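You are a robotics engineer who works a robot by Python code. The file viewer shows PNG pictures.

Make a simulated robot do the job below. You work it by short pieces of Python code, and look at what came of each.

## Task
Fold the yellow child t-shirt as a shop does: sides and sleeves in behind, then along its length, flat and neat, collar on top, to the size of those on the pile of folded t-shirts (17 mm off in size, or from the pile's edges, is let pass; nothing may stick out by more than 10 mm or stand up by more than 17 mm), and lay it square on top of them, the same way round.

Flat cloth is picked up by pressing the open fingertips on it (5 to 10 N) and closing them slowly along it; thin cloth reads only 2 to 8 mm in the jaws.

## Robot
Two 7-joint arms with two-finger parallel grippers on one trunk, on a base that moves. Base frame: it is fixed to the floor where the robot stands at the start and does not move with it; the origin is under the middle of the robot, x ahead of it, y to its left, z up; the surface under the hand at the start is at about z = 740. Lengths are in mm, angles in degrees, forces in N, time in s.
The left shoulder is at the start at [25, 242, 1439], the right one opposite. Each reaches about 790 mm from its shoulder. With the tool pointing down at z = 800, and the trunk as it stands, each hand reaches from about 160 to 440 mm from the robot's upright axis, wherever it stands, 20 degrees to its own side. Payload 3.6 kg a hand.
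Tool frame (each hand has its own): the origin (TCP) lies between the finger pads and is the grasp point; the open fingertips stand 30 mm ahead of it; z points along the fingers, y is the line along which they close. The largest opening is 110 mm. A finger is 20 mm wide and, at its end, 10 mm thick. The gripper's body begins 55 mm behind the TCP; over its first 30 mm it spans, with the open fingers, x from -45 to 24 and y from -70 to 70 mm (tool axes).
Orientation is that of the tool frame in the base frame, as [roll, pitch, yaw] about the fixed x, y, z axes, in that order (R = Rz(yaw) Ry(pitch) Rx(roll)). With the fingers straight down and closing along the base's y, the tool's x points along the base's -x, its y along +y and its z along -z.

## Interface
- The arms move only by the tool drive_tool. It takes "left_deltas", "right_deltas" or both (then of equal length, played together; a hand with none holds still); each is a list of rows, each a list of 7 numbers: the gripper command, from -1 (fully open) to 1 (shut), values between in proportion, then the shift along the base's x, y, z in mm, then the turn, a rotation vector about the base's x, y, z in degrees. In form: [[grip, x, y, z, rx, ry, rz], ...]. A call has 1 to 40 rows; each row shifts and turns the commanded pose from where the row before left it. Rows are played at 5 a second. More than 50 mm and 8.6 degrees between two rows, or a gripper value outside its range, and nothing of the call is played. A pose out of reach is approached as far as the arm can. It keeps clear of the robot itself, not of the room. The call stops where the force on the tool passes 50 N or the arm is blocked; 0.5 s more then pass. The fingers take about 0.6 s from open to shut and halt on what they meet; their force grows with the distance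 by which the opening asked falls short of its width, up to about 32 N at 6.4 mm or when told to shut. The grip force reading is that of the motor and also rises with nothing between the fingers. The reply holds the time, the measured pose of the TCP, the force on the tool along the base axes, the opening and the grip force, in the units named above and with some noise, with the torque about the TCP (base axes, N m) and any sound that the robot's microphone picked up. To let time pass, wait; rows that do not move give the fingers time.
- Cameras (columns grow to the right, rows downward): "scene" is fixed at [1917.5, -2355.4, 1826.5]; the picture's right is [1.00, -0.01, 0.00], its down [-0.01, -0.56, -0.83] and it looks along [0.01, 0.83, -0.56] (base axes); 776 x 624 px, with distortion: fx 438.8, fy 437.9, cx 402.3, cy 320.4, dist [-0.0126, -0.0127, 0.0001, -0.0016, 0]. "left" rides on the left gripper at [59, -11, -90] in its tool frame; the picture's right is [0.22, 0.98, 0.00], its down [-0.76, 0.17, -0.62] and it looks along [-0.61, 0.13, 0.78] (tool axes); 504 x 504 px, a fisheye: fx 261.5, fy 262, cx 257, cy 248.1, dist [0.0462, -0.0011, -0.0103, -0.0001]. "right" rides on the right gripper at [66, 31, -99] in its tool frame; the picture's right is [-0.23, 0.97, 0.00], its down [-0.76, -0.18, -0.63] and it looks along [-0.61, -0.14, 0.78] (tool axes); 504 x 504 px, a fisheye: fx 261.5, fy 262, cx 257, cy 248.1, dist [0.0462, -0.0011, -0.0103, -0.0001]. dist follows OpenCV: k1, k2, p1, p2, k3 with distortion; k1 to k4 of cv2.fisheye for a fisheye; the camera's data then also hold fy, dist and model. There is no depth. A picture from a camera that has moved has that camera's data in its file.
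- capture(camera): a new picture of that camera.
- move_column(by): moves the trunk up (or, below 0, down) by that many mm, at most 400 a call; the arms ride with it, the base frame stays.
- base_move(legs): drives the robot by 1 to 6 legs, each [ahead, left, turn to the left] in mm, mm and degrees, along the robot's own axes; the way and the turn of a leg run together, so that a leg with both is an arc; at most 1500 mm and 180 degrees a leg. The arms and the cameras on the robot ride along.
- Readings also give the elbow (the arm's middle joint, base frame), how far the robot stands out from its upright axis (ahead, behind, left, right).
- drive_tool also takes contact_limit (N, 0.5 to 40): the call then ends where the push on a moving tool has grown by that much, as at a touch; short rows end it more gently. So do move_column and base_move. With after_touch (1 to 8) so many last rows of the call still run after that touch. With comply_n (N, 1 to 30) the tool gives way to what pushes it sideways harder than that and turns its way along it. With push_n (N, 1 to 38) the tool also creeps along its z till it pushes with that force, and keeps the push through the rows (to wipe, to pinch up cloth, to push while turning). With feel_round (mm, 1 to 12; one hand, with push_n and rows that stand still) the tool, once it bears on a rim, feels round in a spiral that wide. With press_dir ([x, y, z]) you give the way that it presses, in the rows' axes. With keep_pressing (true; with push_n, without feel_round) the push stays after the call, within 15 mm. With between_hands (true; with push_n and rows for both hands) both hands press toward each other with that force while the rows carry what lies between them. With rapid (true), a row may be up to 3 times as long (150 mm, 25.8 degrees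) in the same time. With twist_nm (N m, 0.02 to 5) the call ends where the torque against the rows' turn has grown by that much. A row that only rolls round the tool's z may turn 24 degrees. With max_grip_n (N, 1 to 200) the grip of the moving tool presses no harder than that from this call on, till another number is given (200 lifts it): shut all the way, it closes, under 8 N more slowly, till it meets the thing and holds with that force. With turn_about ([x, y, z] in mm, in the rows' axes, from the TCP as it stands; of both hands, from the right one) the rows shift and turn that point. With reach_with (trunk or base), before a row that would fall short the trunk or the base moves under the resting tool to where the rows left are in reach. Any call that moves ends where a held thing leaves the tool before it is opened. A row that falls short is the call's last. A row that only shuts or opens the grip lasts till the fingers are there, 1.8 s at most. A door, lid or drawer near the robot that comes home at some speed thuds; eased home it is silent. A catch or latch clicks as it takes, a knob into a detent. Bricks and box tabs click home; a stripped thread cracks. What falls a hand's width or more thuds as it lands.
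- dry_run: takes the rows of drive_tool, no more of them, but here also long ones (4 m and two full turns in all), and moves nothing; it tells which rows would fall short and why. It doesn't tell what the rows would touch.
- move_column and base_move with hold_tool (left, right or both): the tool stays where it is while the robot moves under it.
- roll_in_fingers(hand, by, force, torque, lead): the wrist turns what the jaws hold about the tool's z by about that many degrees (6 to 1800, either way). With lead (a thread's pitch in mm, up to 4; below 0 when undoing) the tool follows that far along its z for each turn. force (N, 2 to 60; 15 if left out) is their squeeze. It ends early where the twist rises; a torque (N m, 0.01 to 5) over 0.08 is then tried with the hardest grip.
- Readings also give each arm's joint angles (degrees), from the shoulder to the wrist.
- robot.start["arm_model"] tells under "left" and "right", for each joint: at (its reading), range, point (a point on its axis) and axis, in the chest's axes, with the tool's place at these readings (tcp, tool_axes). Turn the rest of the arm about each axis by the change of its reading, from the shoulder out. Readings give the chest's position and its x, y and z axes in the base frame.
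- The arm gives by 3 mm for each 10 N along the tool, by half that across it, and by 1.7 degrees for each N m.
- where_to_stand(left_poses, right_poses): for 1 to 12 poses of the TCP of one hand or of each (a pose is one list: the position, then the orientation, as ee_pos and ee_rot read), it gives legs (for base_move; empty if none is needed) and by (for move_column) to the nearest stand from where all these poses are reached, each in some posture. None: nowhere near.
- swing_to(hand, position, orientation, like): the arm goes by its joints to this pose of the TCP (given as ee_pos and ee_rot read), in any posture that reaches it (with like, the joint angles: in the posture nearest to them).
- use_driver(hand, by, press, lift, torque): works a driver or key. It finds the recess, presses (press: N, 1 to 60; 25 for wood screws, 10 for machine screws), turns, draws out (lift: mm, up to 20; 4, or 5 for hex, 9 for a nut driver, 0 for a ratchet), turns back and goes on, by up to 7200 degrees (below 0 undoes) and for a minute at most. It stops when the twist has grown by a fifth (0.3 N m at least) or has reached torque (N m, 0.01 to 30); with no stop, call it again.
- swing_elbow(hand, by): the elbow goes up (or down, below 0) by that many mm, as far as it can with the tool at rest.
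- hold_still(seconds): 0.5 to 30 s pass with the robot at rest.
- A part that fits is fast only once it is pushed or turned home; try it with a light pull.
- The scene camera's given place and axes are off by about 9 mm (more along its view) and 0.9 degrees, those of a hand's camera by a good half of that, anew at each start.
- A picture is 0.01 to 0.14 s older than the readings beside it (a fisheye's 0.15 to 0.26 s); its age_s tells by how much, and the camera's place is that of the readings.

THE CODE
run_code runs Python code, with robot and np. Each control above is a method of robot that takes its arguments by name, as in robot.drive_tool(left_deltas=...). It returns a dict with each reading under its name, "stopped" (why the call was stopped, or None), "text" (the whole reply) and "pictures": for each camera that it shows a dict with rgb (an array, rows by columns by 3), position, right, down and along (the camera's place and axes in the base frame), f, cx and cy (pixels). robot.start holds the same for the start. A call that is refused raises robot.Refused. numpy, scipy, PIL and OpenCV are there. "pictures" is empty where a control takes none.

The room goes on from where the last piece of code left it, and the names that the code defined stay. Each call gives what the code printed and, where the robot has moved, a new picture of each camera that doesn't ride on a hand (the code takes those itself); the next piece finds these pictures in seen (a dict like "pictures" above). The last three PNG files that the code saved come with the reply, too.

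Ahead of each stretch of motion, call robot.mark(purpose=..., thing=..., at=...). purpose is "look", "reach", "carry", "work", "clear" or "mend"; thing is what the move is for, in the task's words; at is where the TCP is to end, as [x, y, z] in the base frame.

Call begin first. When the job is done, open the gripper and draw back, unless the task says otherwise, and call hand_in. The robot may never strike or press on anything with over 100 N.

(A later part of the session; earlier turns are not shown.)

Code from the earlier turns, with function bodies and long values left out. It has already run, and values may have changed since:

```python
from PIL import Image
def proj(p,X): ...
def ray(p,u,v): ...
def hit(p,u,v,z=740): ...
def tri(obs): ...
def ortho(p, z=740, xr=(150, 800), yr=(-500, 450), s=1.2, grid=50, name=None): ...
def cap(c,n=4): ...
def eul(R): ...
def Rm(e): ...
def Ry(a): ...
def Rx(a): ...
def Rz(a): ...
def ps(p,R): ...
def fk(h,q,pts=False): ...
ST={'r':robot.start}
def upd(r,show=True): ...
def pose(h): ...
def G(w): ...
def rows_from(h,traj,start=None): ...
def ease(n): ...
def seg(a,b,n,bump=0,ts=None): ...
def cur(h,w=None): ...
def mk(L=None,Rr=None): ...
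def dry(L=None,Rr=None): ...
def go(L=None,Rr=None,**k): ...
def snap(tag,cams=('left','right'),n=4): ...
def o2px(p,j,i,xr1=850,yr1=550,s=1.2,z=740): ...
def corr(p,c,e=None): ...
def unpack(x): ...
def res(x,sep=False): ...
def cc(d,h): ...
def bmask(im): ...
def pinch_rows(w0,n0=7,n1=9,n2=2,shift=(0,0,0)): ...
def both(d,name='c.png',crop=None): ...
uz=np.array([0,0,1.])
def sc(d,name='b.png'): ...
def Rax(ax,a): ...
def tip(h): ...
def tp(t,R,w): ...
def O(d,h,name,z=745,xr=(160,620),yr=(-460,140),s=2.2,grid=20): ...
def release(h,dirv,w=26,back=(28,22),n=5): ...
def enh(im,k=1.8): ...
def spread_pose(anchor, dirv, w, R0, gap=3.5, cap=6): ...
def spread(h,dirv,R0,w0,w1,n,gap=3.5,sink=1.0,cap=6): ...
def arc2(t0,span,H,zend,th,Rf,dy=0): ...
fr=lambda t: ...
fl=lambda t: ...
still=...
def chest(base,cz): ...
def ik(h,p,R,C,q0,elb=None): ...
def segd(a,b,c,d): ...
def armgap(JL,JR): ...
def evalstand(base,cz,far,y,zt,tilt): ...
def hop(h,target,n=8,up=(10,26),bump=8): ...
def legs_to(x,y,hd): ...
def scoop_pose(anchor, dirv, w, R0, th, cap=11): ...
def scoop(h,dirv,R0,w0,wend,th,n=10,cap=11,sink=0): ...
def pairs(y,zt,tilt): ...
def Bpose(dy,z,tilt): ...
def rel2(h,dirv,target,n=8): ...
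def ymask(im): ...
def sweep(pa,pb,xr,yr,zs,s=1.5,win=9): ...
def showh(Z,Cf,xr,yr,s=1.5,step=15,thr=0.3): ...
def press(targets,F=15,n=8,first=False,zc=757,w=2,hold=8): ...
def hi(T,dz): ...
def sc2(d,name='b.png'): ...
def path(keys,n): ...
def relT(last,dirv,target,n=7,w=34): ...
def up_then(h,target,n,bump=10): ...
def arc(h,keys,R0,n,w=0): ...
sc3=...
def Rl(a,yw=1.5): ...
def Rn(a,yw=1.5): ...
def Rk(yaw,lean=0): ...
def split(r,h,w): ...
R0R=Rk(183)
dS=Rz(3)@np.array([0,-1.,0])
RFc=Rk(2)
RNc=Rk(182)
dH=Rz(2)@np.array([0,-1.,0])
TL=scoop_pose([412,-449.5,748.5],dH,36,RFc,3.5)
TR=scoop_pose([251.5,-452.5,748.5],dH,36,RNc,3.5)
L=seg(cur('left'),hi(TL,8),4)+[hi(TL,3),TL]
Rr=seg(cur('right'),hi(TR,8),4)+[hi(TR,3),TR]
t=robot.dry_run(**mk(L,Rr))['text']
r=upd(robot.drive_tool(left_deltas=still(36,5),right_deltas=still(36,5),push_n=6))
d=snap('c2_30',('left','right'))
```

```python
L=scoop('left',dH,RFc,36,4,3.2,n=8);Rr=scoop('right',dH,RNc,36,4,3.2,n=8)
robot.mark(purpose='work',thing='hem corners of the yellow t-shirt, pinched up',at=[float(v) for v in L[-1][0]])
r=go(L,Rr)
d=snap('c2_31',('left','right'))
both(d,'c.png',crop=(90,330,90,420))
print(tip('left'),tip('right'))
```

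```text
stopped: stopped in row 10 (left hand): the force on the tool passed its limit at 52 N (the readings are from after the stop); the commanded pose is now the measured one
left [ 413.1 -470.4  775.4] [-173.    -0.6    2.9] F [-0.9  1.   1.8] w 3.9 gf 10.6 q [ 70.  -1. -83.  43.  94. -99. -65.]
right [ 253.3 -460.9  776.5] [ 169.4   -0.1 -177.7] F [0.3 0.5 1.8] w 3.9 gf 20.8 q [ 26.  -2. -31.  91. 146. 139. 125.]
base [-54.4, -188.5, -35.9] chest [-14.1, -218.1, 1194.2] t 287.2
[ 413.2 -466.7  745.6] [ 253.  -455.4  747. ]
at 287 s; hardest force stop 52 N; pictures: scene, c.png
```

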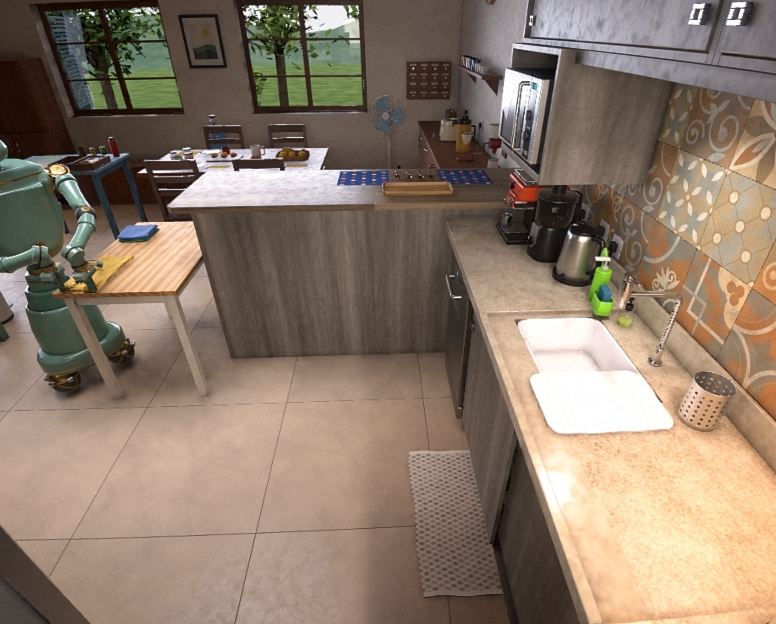

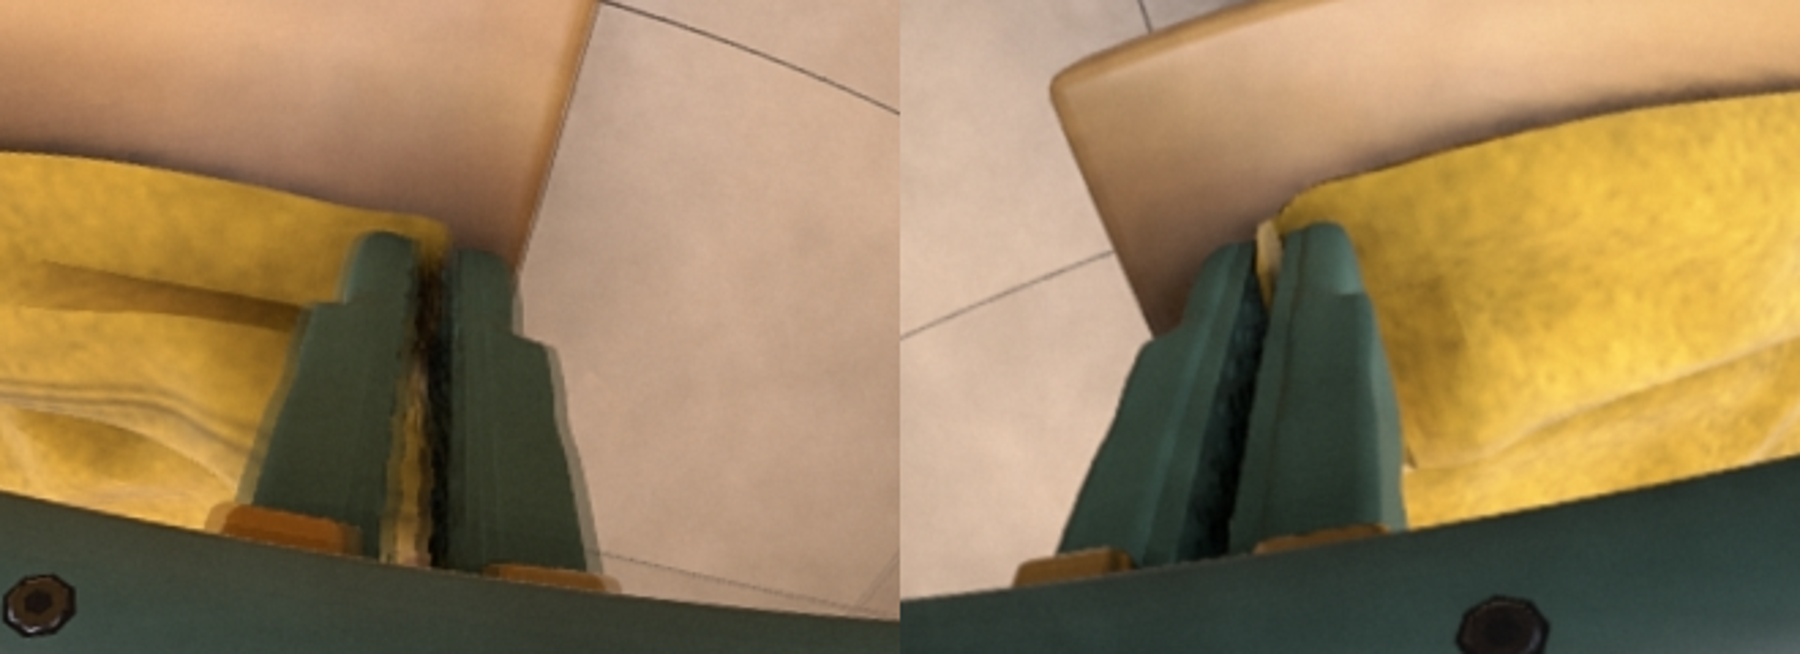

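```python
print(ST['r']['text'][:1500])
d=snap('c2_32',('left','right','scene'),n=5)
both(d,'c.png');sc3(d)
a=O(d,'left',None,z=746,xr=(220,450),yr=(-510,-300),s=4,grid=10);b=O(d,'right',None,z=746,xr=(200,430),yr=(-510,-300),s=4,grid=10)
Image.fromarray(np.hstack([np.array(a),np.array(b)])).save('a.png')
```

```text
time: 287.2
left_ee_pos: [413.1, -470.4, 775.4]
left_ee_rot: [-173.0, -0.6, 2.9]
left_contact_force: [-0.9, 1.0, 1.8]
left_ft_torque: [0.02, -0.05, -0.03]
left_width: 3.9
left_grip_force: 10.6
left_joint angles: [70.3, -1.0, -82.6, 43.4, 93.9, -98.6, -64.7]
left_elbow: [346.9, -224.9, 1050.0]
right_ee_pos: [253.3, -460.9, 776.5]
right_ee_rot: [169.4, -0.1, -177.7]
right_contact_force: [0.3, 0.5, 1.8]
right_ft_torque: [0.02, 0.07, 0.05]
right_width: 3.9
right_grip_force: 20.8
right_joint angles: [26.3, -1.9, -31.1, 91.1, 146.1, 138.9, 124.8]
right_elbow: [-27.8, -475.9, 903.9]
left joints allow a turn about the tool's z of: [100.0, -240.0]
right joints allow a turn about the tool's z of: [40.0, -310.0]
trunk travel left (down, up): [-308.0, 456.0]
robot x, y, heading: [-54.4, -188.5, -35.9]
stands out: [620.0, 320.0, 300.0, 300.0]
chest position: [-14.1, -218.1, 1194.2]
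chest axes: [[0.8011, -0.5817, -0.1408], [0.5875, 0.8092, -0.0005], [0.1142, -0.0823, 0.99]]
stops so far: 1, the hardest at 52 N
stopped in row 10 (left hand): the force on the tool passed its limit at 52 N (the readings are from after the stop); the commanded pose is now the measured one
at 287 s; pictures: c.png, b.png, a.png
```

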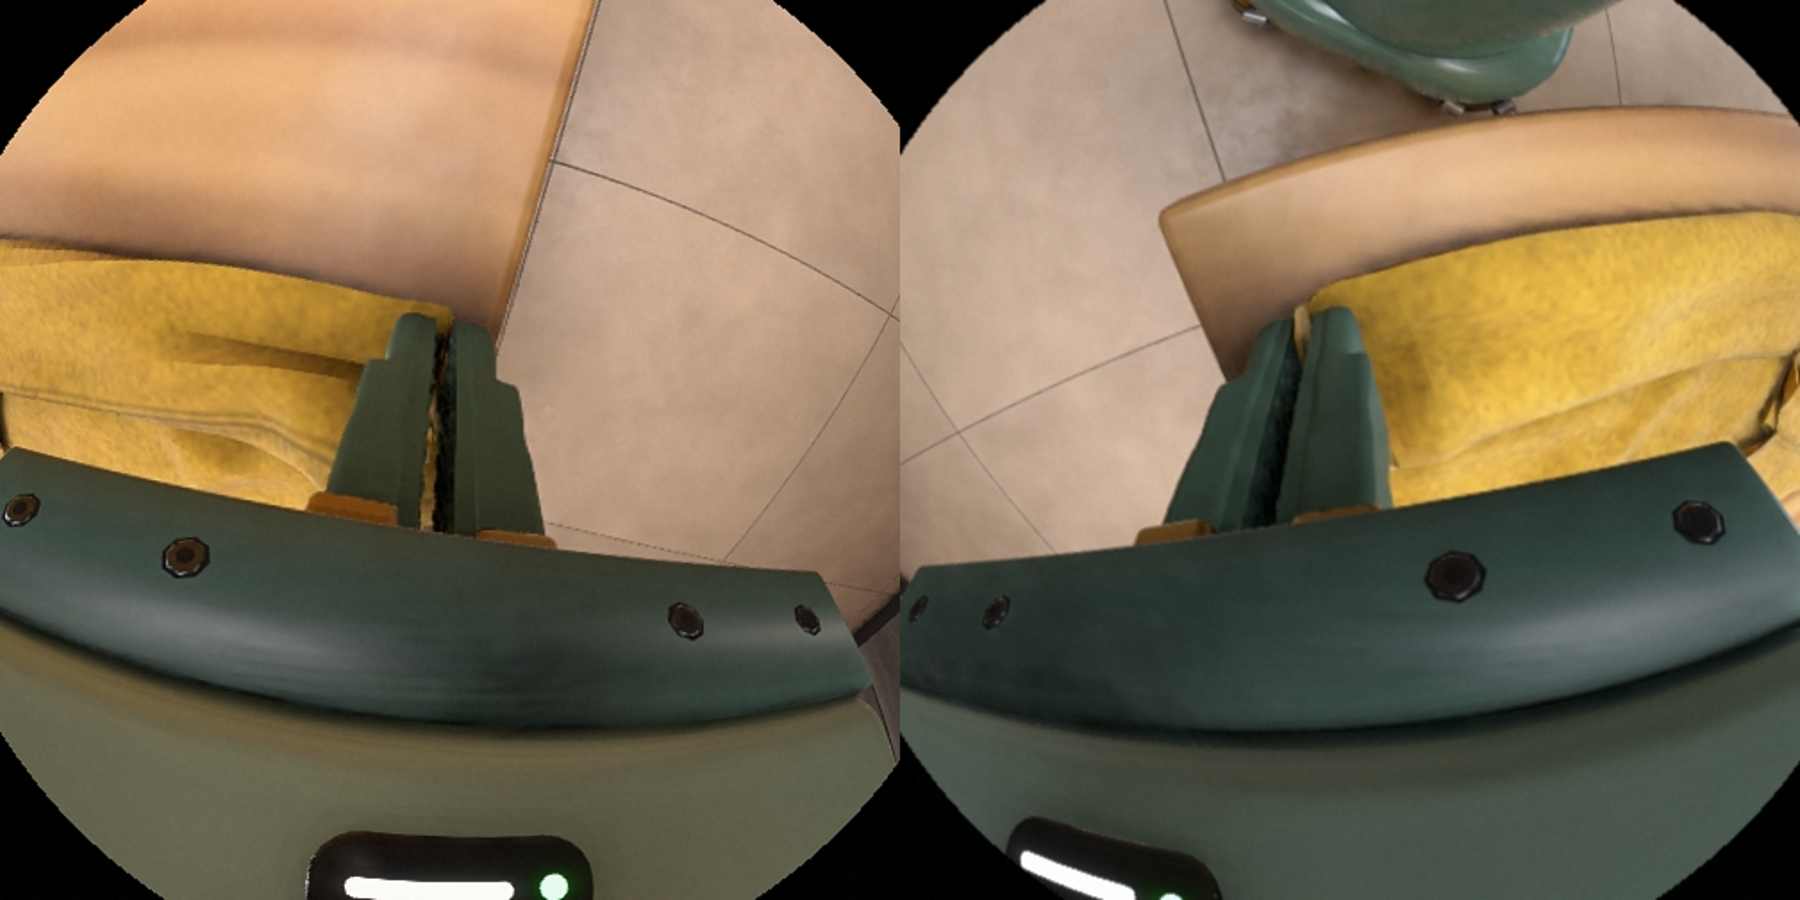

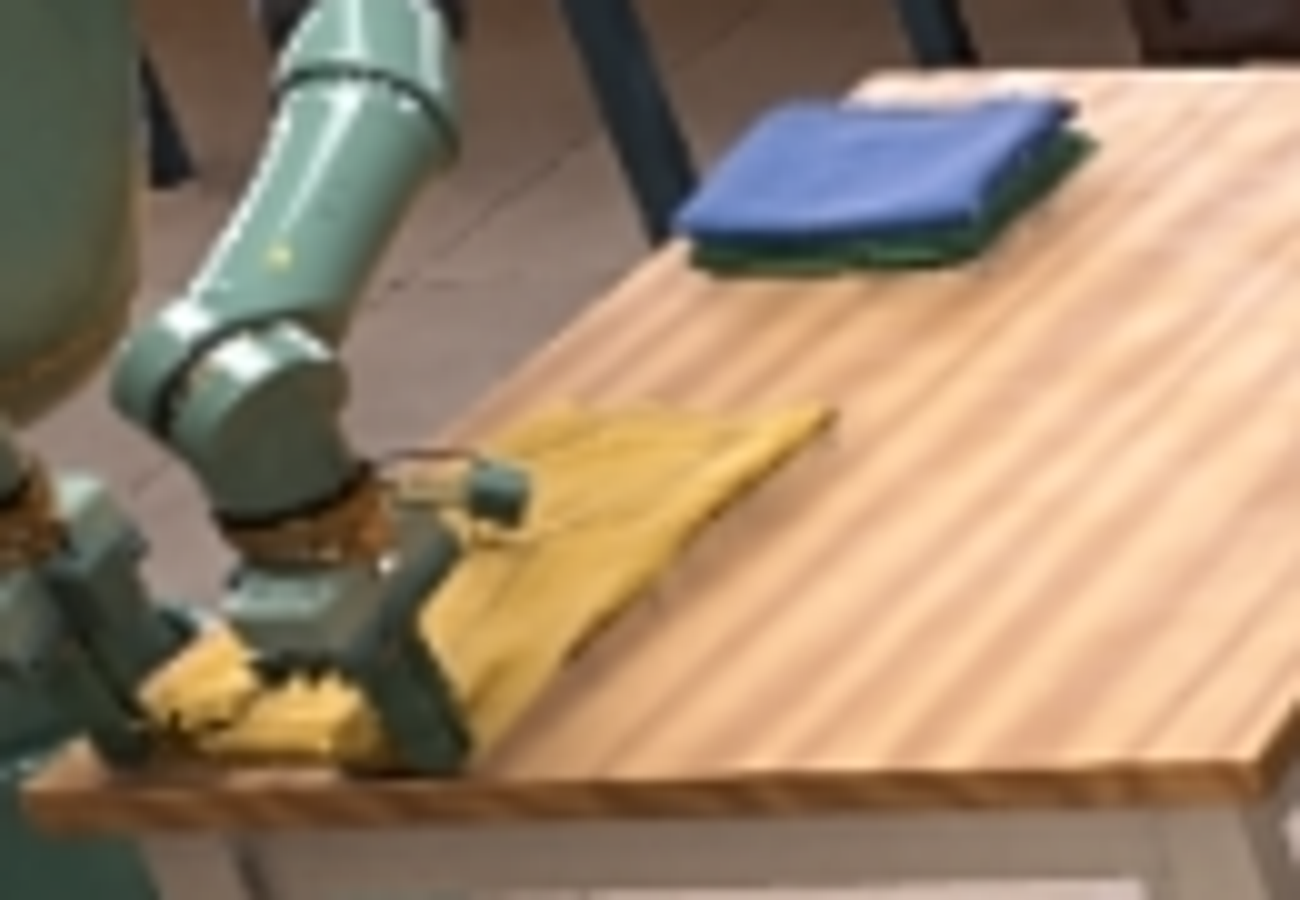

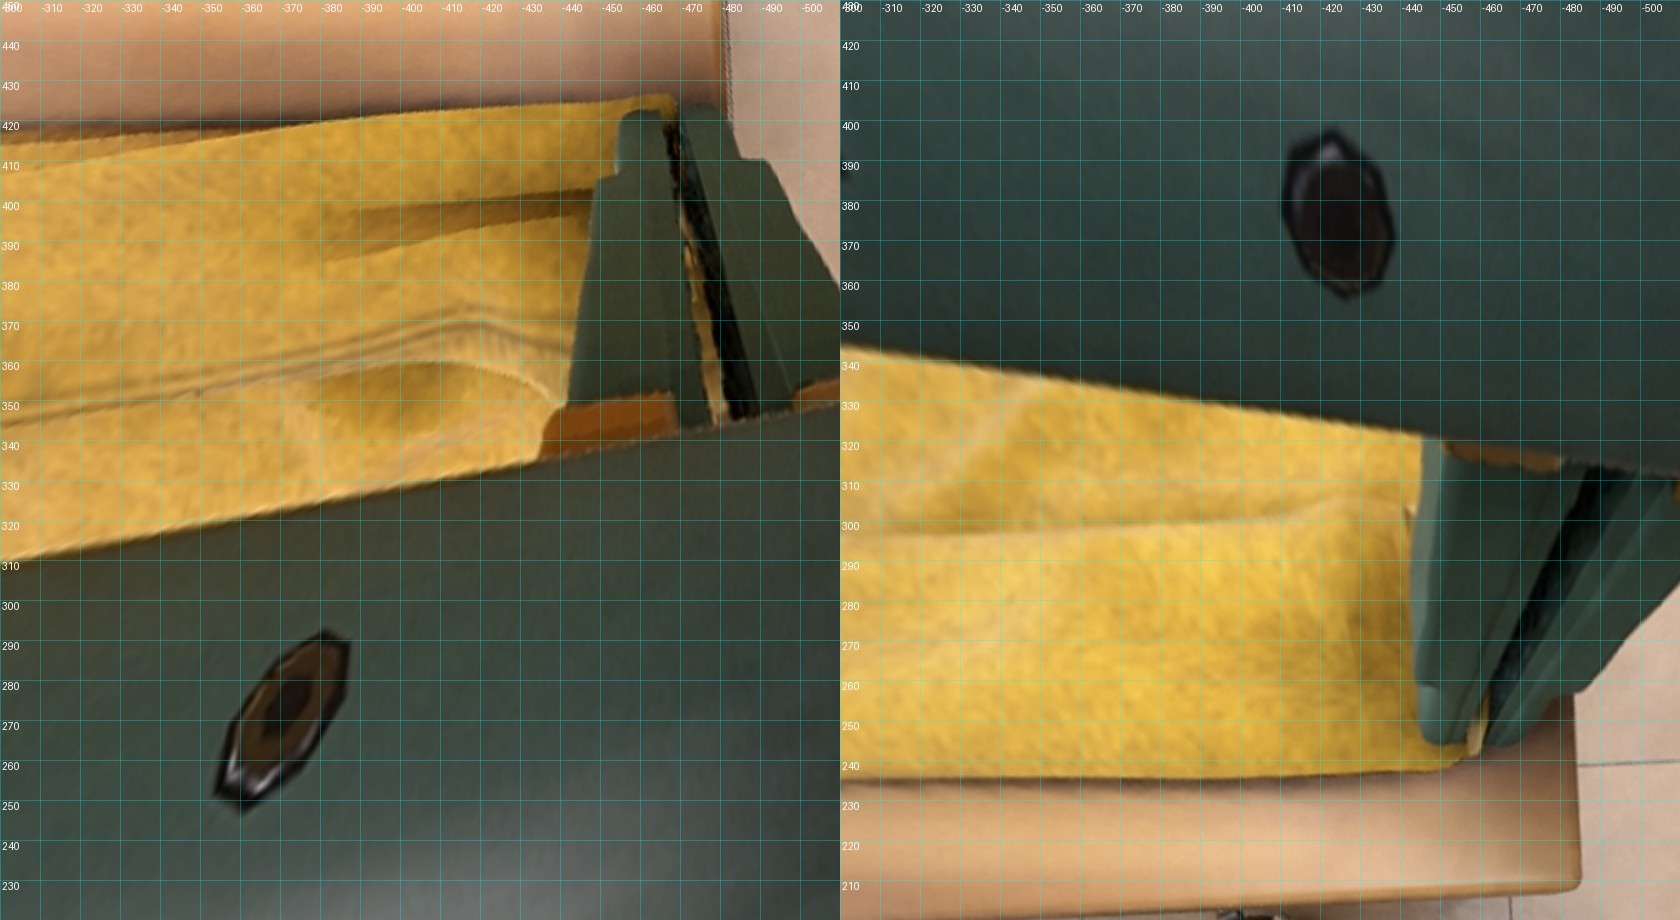

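```python
tl,tr=tip('left'),tip('right')
P=path([[*tl,7],[412,-450,790,6],[410,-420,842,5],[408,-383,876,4]],10);L=[tp(k[:3],Rax([1,0,0],k[3])@RFc,0) for k in P]
P=path([[*tr,10.6],[251,-447,790,8],[249.5,-421,842,6],[248,-386,876,4]],10);Rr=[tp(k[:3],Rax([1,0,0],k[3])@RNc,0) for k in P]
for dyE in (140,170):
    yE=-188.5-dyE
    L2=seg(L[-1],tp([402,yE,768],Rax([1,0,0],-33)@RFc,0),9,bump=10);R2=seg(Rr[-1],tp([242,yE-4,768],Rax([1,0,0],-33)@RNc,0),9,bump=10)
    print(dyE,robot.dry_run(**mk(L+L2,Rr+R2))['text'][:260])
t=robot.dry_run(**mk(L,Rr))['text'];print(t)
if t.startswith('every'):
    robot.mark(purpose='work',thing='yellow t-shirt, folded along its length',at=[float(v) for v in L[-1][0]])
    go(L,Rr)
    d=snap('c2_33',('left','right','scene'))
    both(d,'c.png');sc3(d)
```

```text
140 every row is in reach
170 every row is in reach
every row is in reach
stopped: None
left [ 407.1 -387.8  905.8] [-175.3   -0.2    1.4] F [-0.6  0.1 -0.4] w 3.6 gf 10.6 q [  80.   25.  -82.   91.  113. -116.  -39.]
right [ 247.6 -391.1  905.3] [ 175.7    0.2 -178.1] F [ 0.7  0.2 -0.4] w 3.4 gf 32.4 q [ 49.   4. -58. 108. 152. 165. 144.]
base [-54.6, -184.9, -36.2] chest [-14.1, -220.1, 1194.1] t 289.9
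at 290 s; pictures: scene, c.png, b.png
```

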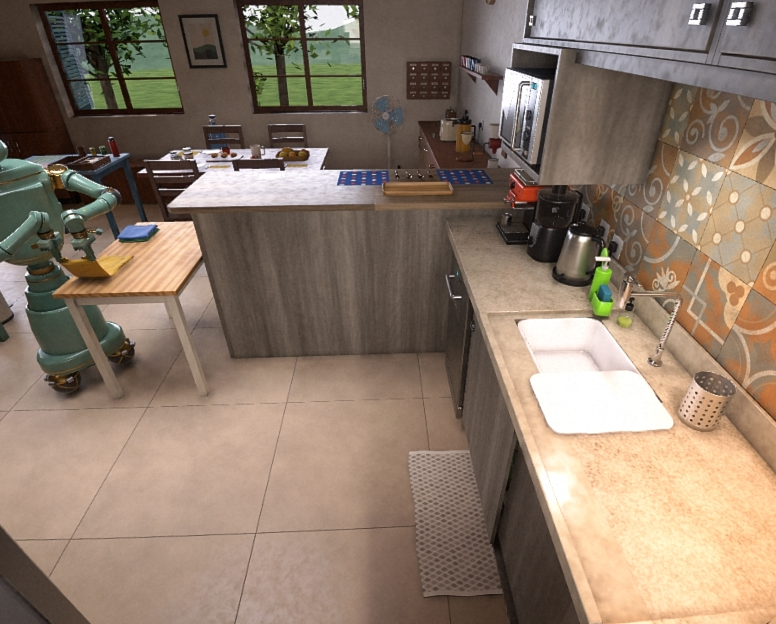

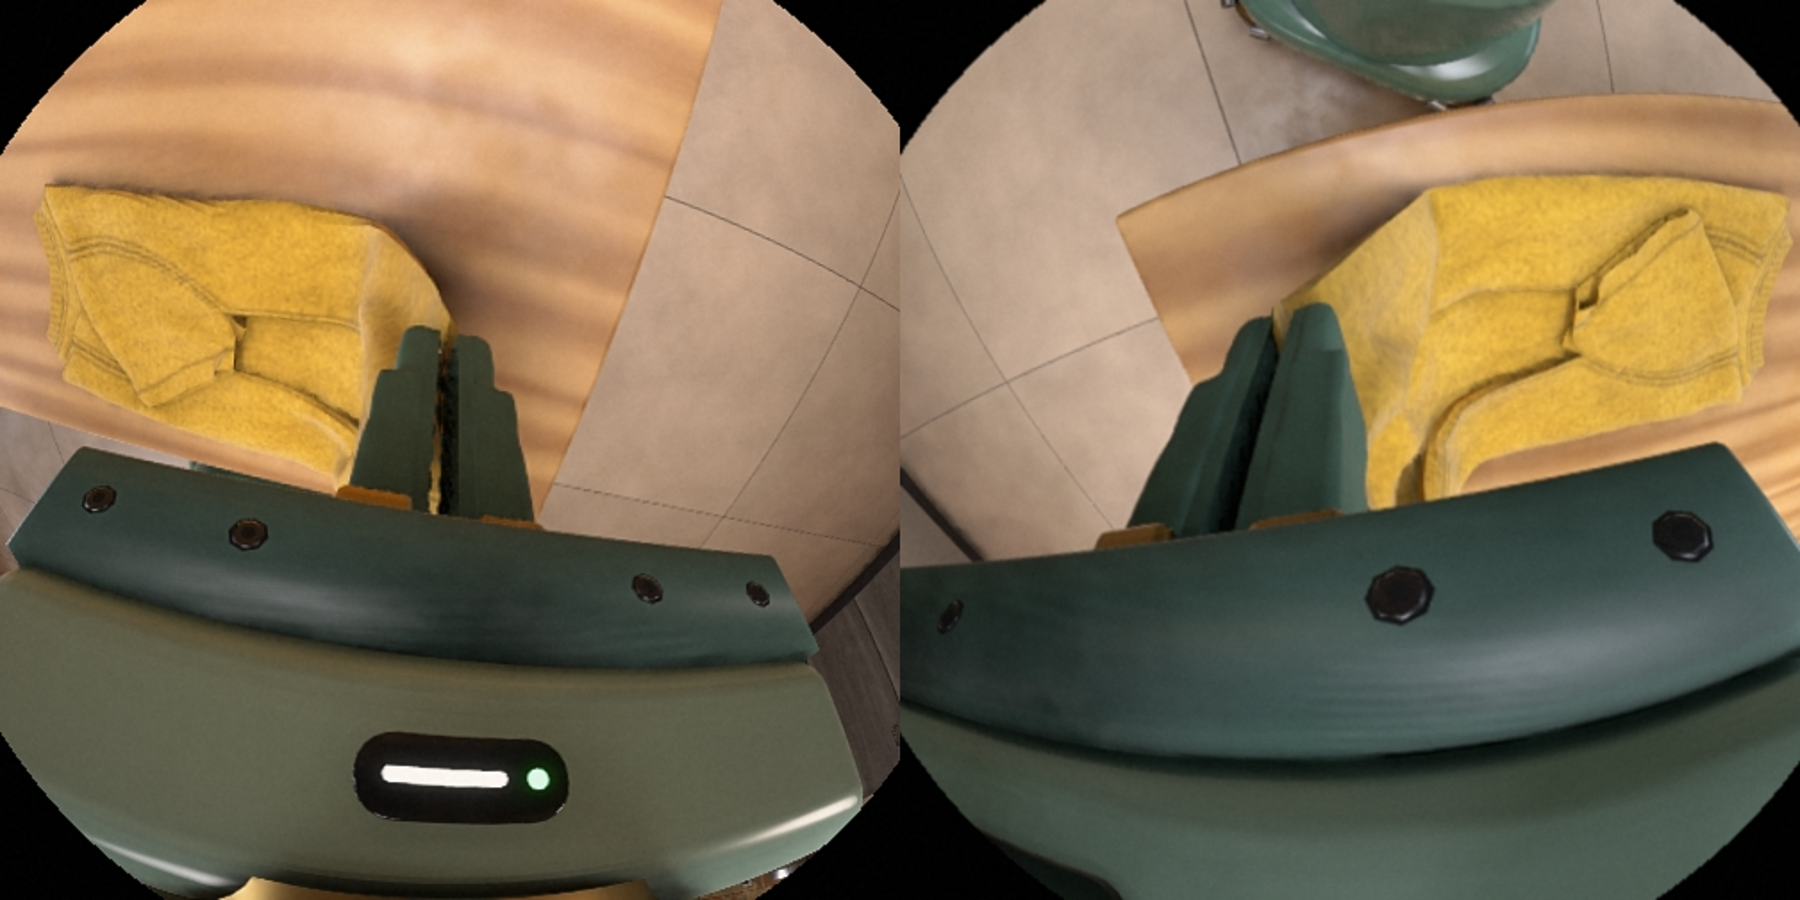

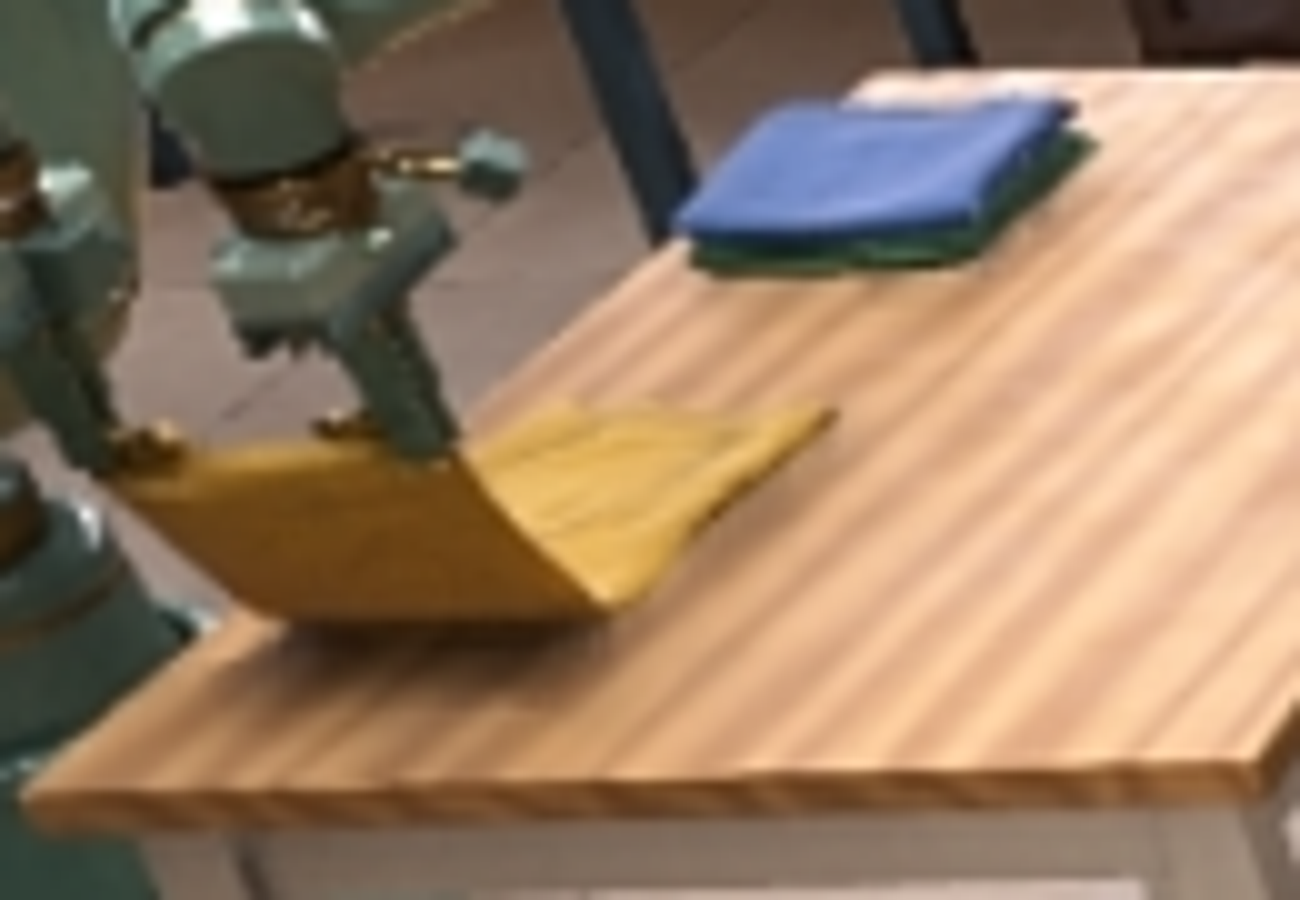

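```python
robot.mark(purpose='work',thing='yellow t-shirt, folded along its length',at=[403,-160,906])
r=upd(robot.base_move(legs=legs_to(-59,42,-36.2)))
d=snap('c2_34',('left','right','scene'))
both(d,'c.png');sc3(d)
a=O(d,'left',None,z=748,xr=(200,450),yr=(-300,10),s=2.8,grid=10);b=O(d,'right',None,z=748,xr=(200,450),yr=(-300,10),s=2.8,grid=10)
Image.fromarray(np.hstack([np.array(a),np.array(b)])).save('a.png')
print(tip('left'),tip('right'))
```

```text
stopped: None
left [ 400.9 -160.2  905.2] [-175.8   -0.1    1.5] F [-0.7  0.1  0. ] w 3.6 gf 10.6 q [  80.   26.  -82.   92.  113. -116.  -39.]
right [ 241.  -163.3  905.1] [ 175.7    0.2 -178.1] F [ 0.9 -0.1 -0.2] w 3.4 gf 32.0 q [ 49.   4. -58. 108. 152. 165. 144.]
base [-61.0, 38.6, -36.6] chest [-20.8, 7.2, 1194.3] t 292.7
[ 400.9 -158.   875.3] [ 241.  -161.   875.2]
at 293 s; pictures: scene, c.png, b.png, a.png
```

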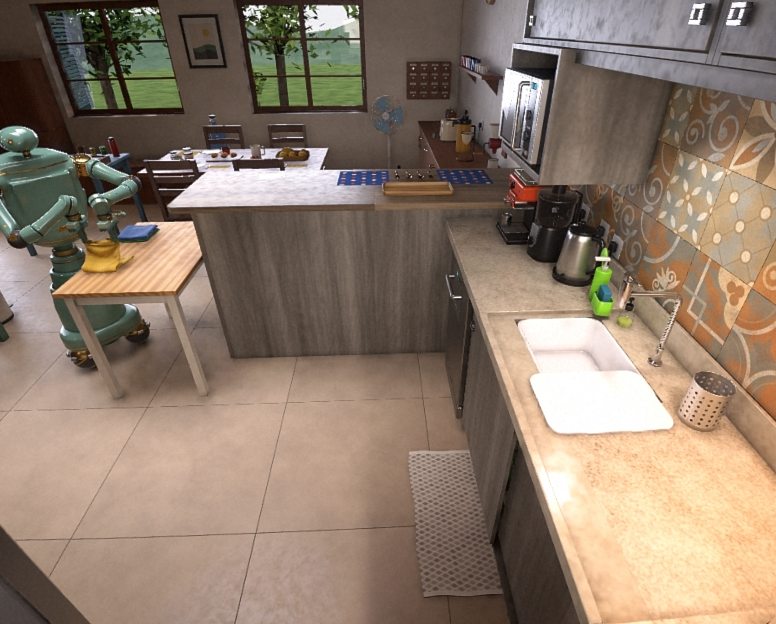

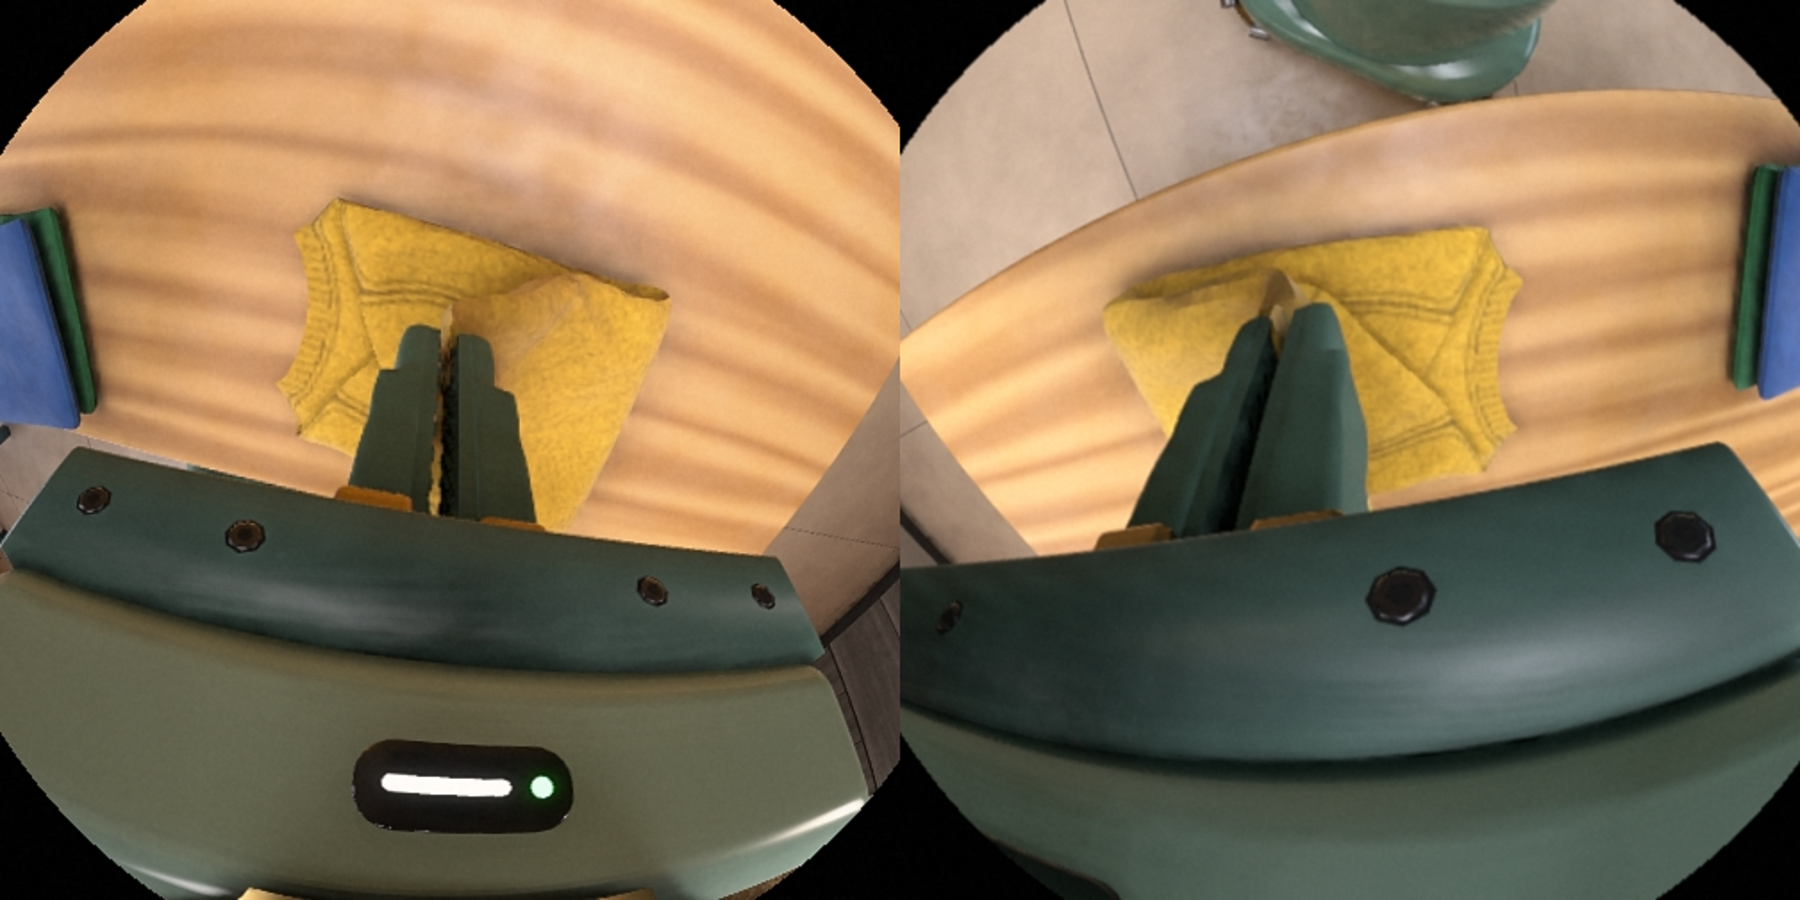

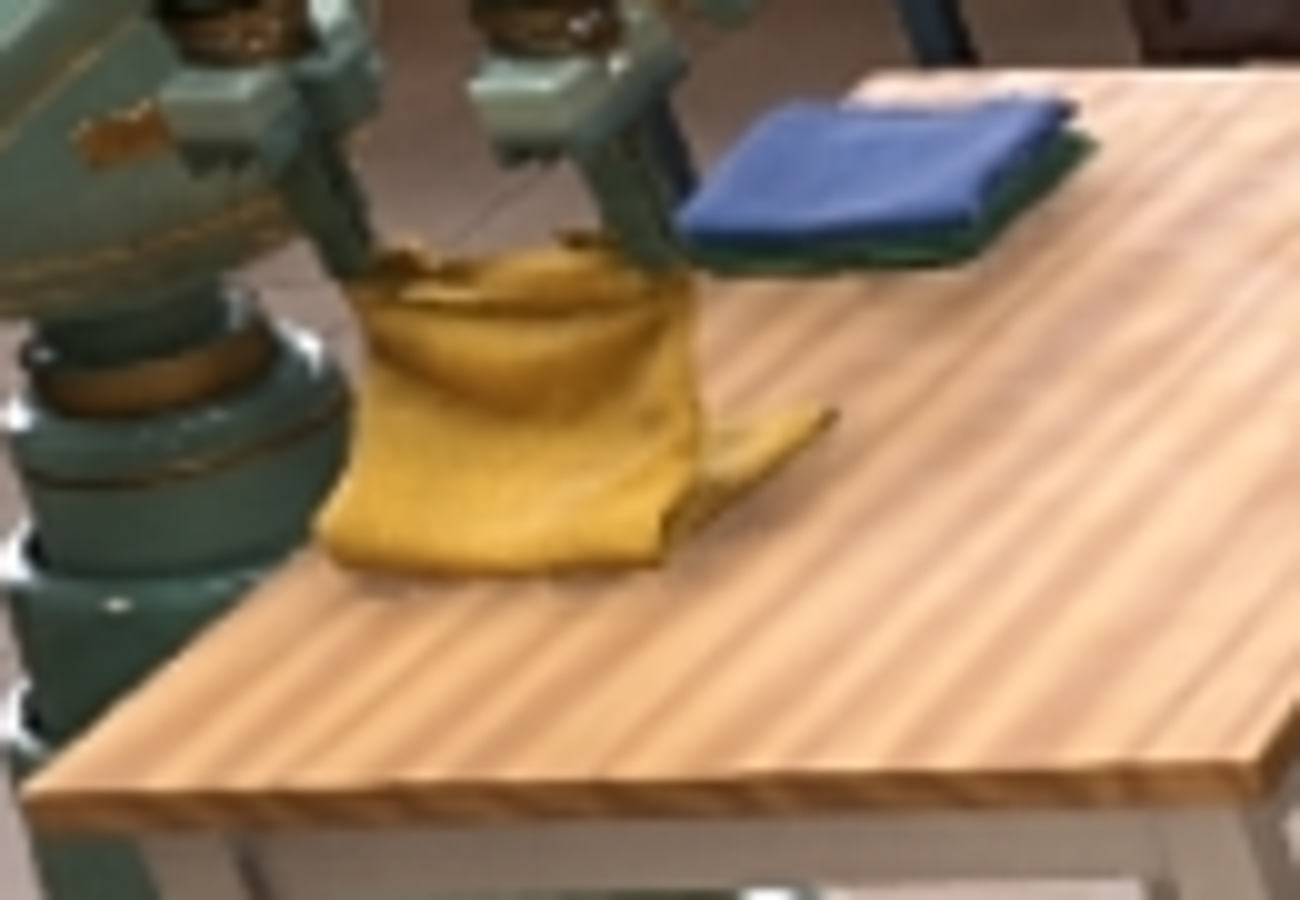

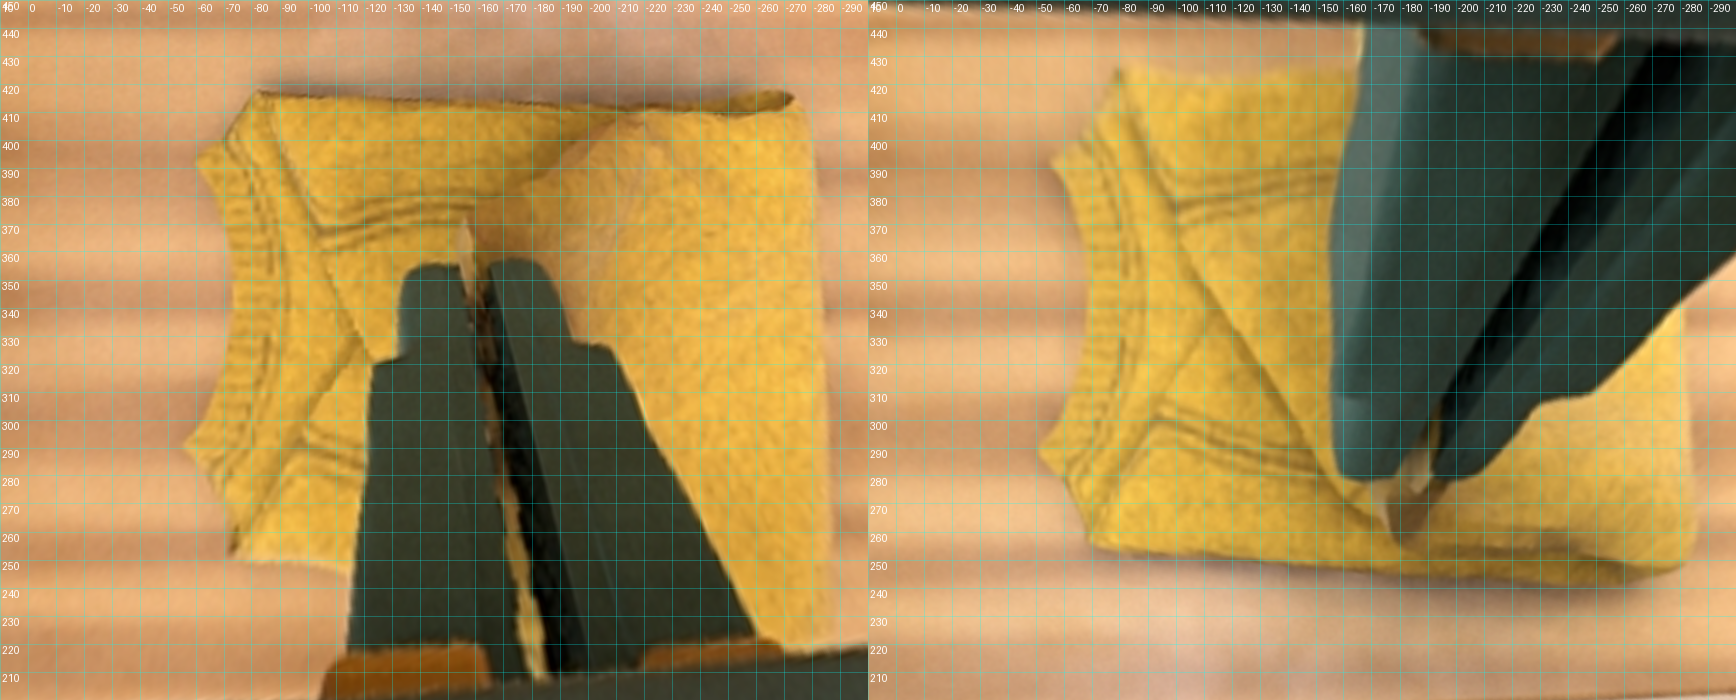

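```python
tl,tr=tip('left'),tip('right')
P=path([[*tl,4,1.5],[408,-136,828,-10,-0.5],[415,-119,790,-25,-2.5],[418,-111,764,-33,-3]],11);L=[tp(k[:3],Rz(k[4])@Rax([1,0,0],k[3])@Rk(0),0) for k in P]
P=path([[*tr,4,1.9],[248,-133,828,-10,-0.5],[255,-112,790,-25,-2.5],[258.5,-102,764,-33,-3]],11);Rr=[tp(k[:3],Rz(k[4])@Rax([1,0,0],k[3])@Rk(180),0) for k in P]
t=robot.dry_run(**mk(L,Rr))['text'];print(t)
if t.startswith('every'):
    robot.mark(purpose='work',thing='yellow t-shirt, folded along its length',at=[float(v) for v in L[-1][0]])
    go(L,Rr)
    d=snap('c2_35',('left','right','scene'))
    both(d,'c.png');sc3(d)
    a=O(d,'left',None,z=752,xr=(200,450),yr=(-300,10),s=2.8,grid=10);b=O(d,'right',None,z=752,xr=(200,450),yr=(-300,10),s=2.8,grid=10)
    Image.fromarray(np.hstack([np.array(a),np.array(b)])).save('a.png')
```

```text
every row is in reach
stopped: None
left [418.9 -94.1 790.1] [147.1  -0.2  -3.1] F [-0.5  0.   0.5] w 3.6 gf 10.9 q [ 44.  50. -65. 104.  73. -55. -85.]
right [259.4 -84.8 789.8] [-147.1    0.   177.1] F [0.3 0.4 0.5] w 3.4 gf 31.9 q [ 49. -19. -91.  70. 133. 158. 164.]
base [-61.0, 38.4, -36.6] chest [-20.9, 7.7, 1194.0] t 295.5
at 296 s; pictures: scene, c.png, b.png, a.png
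```

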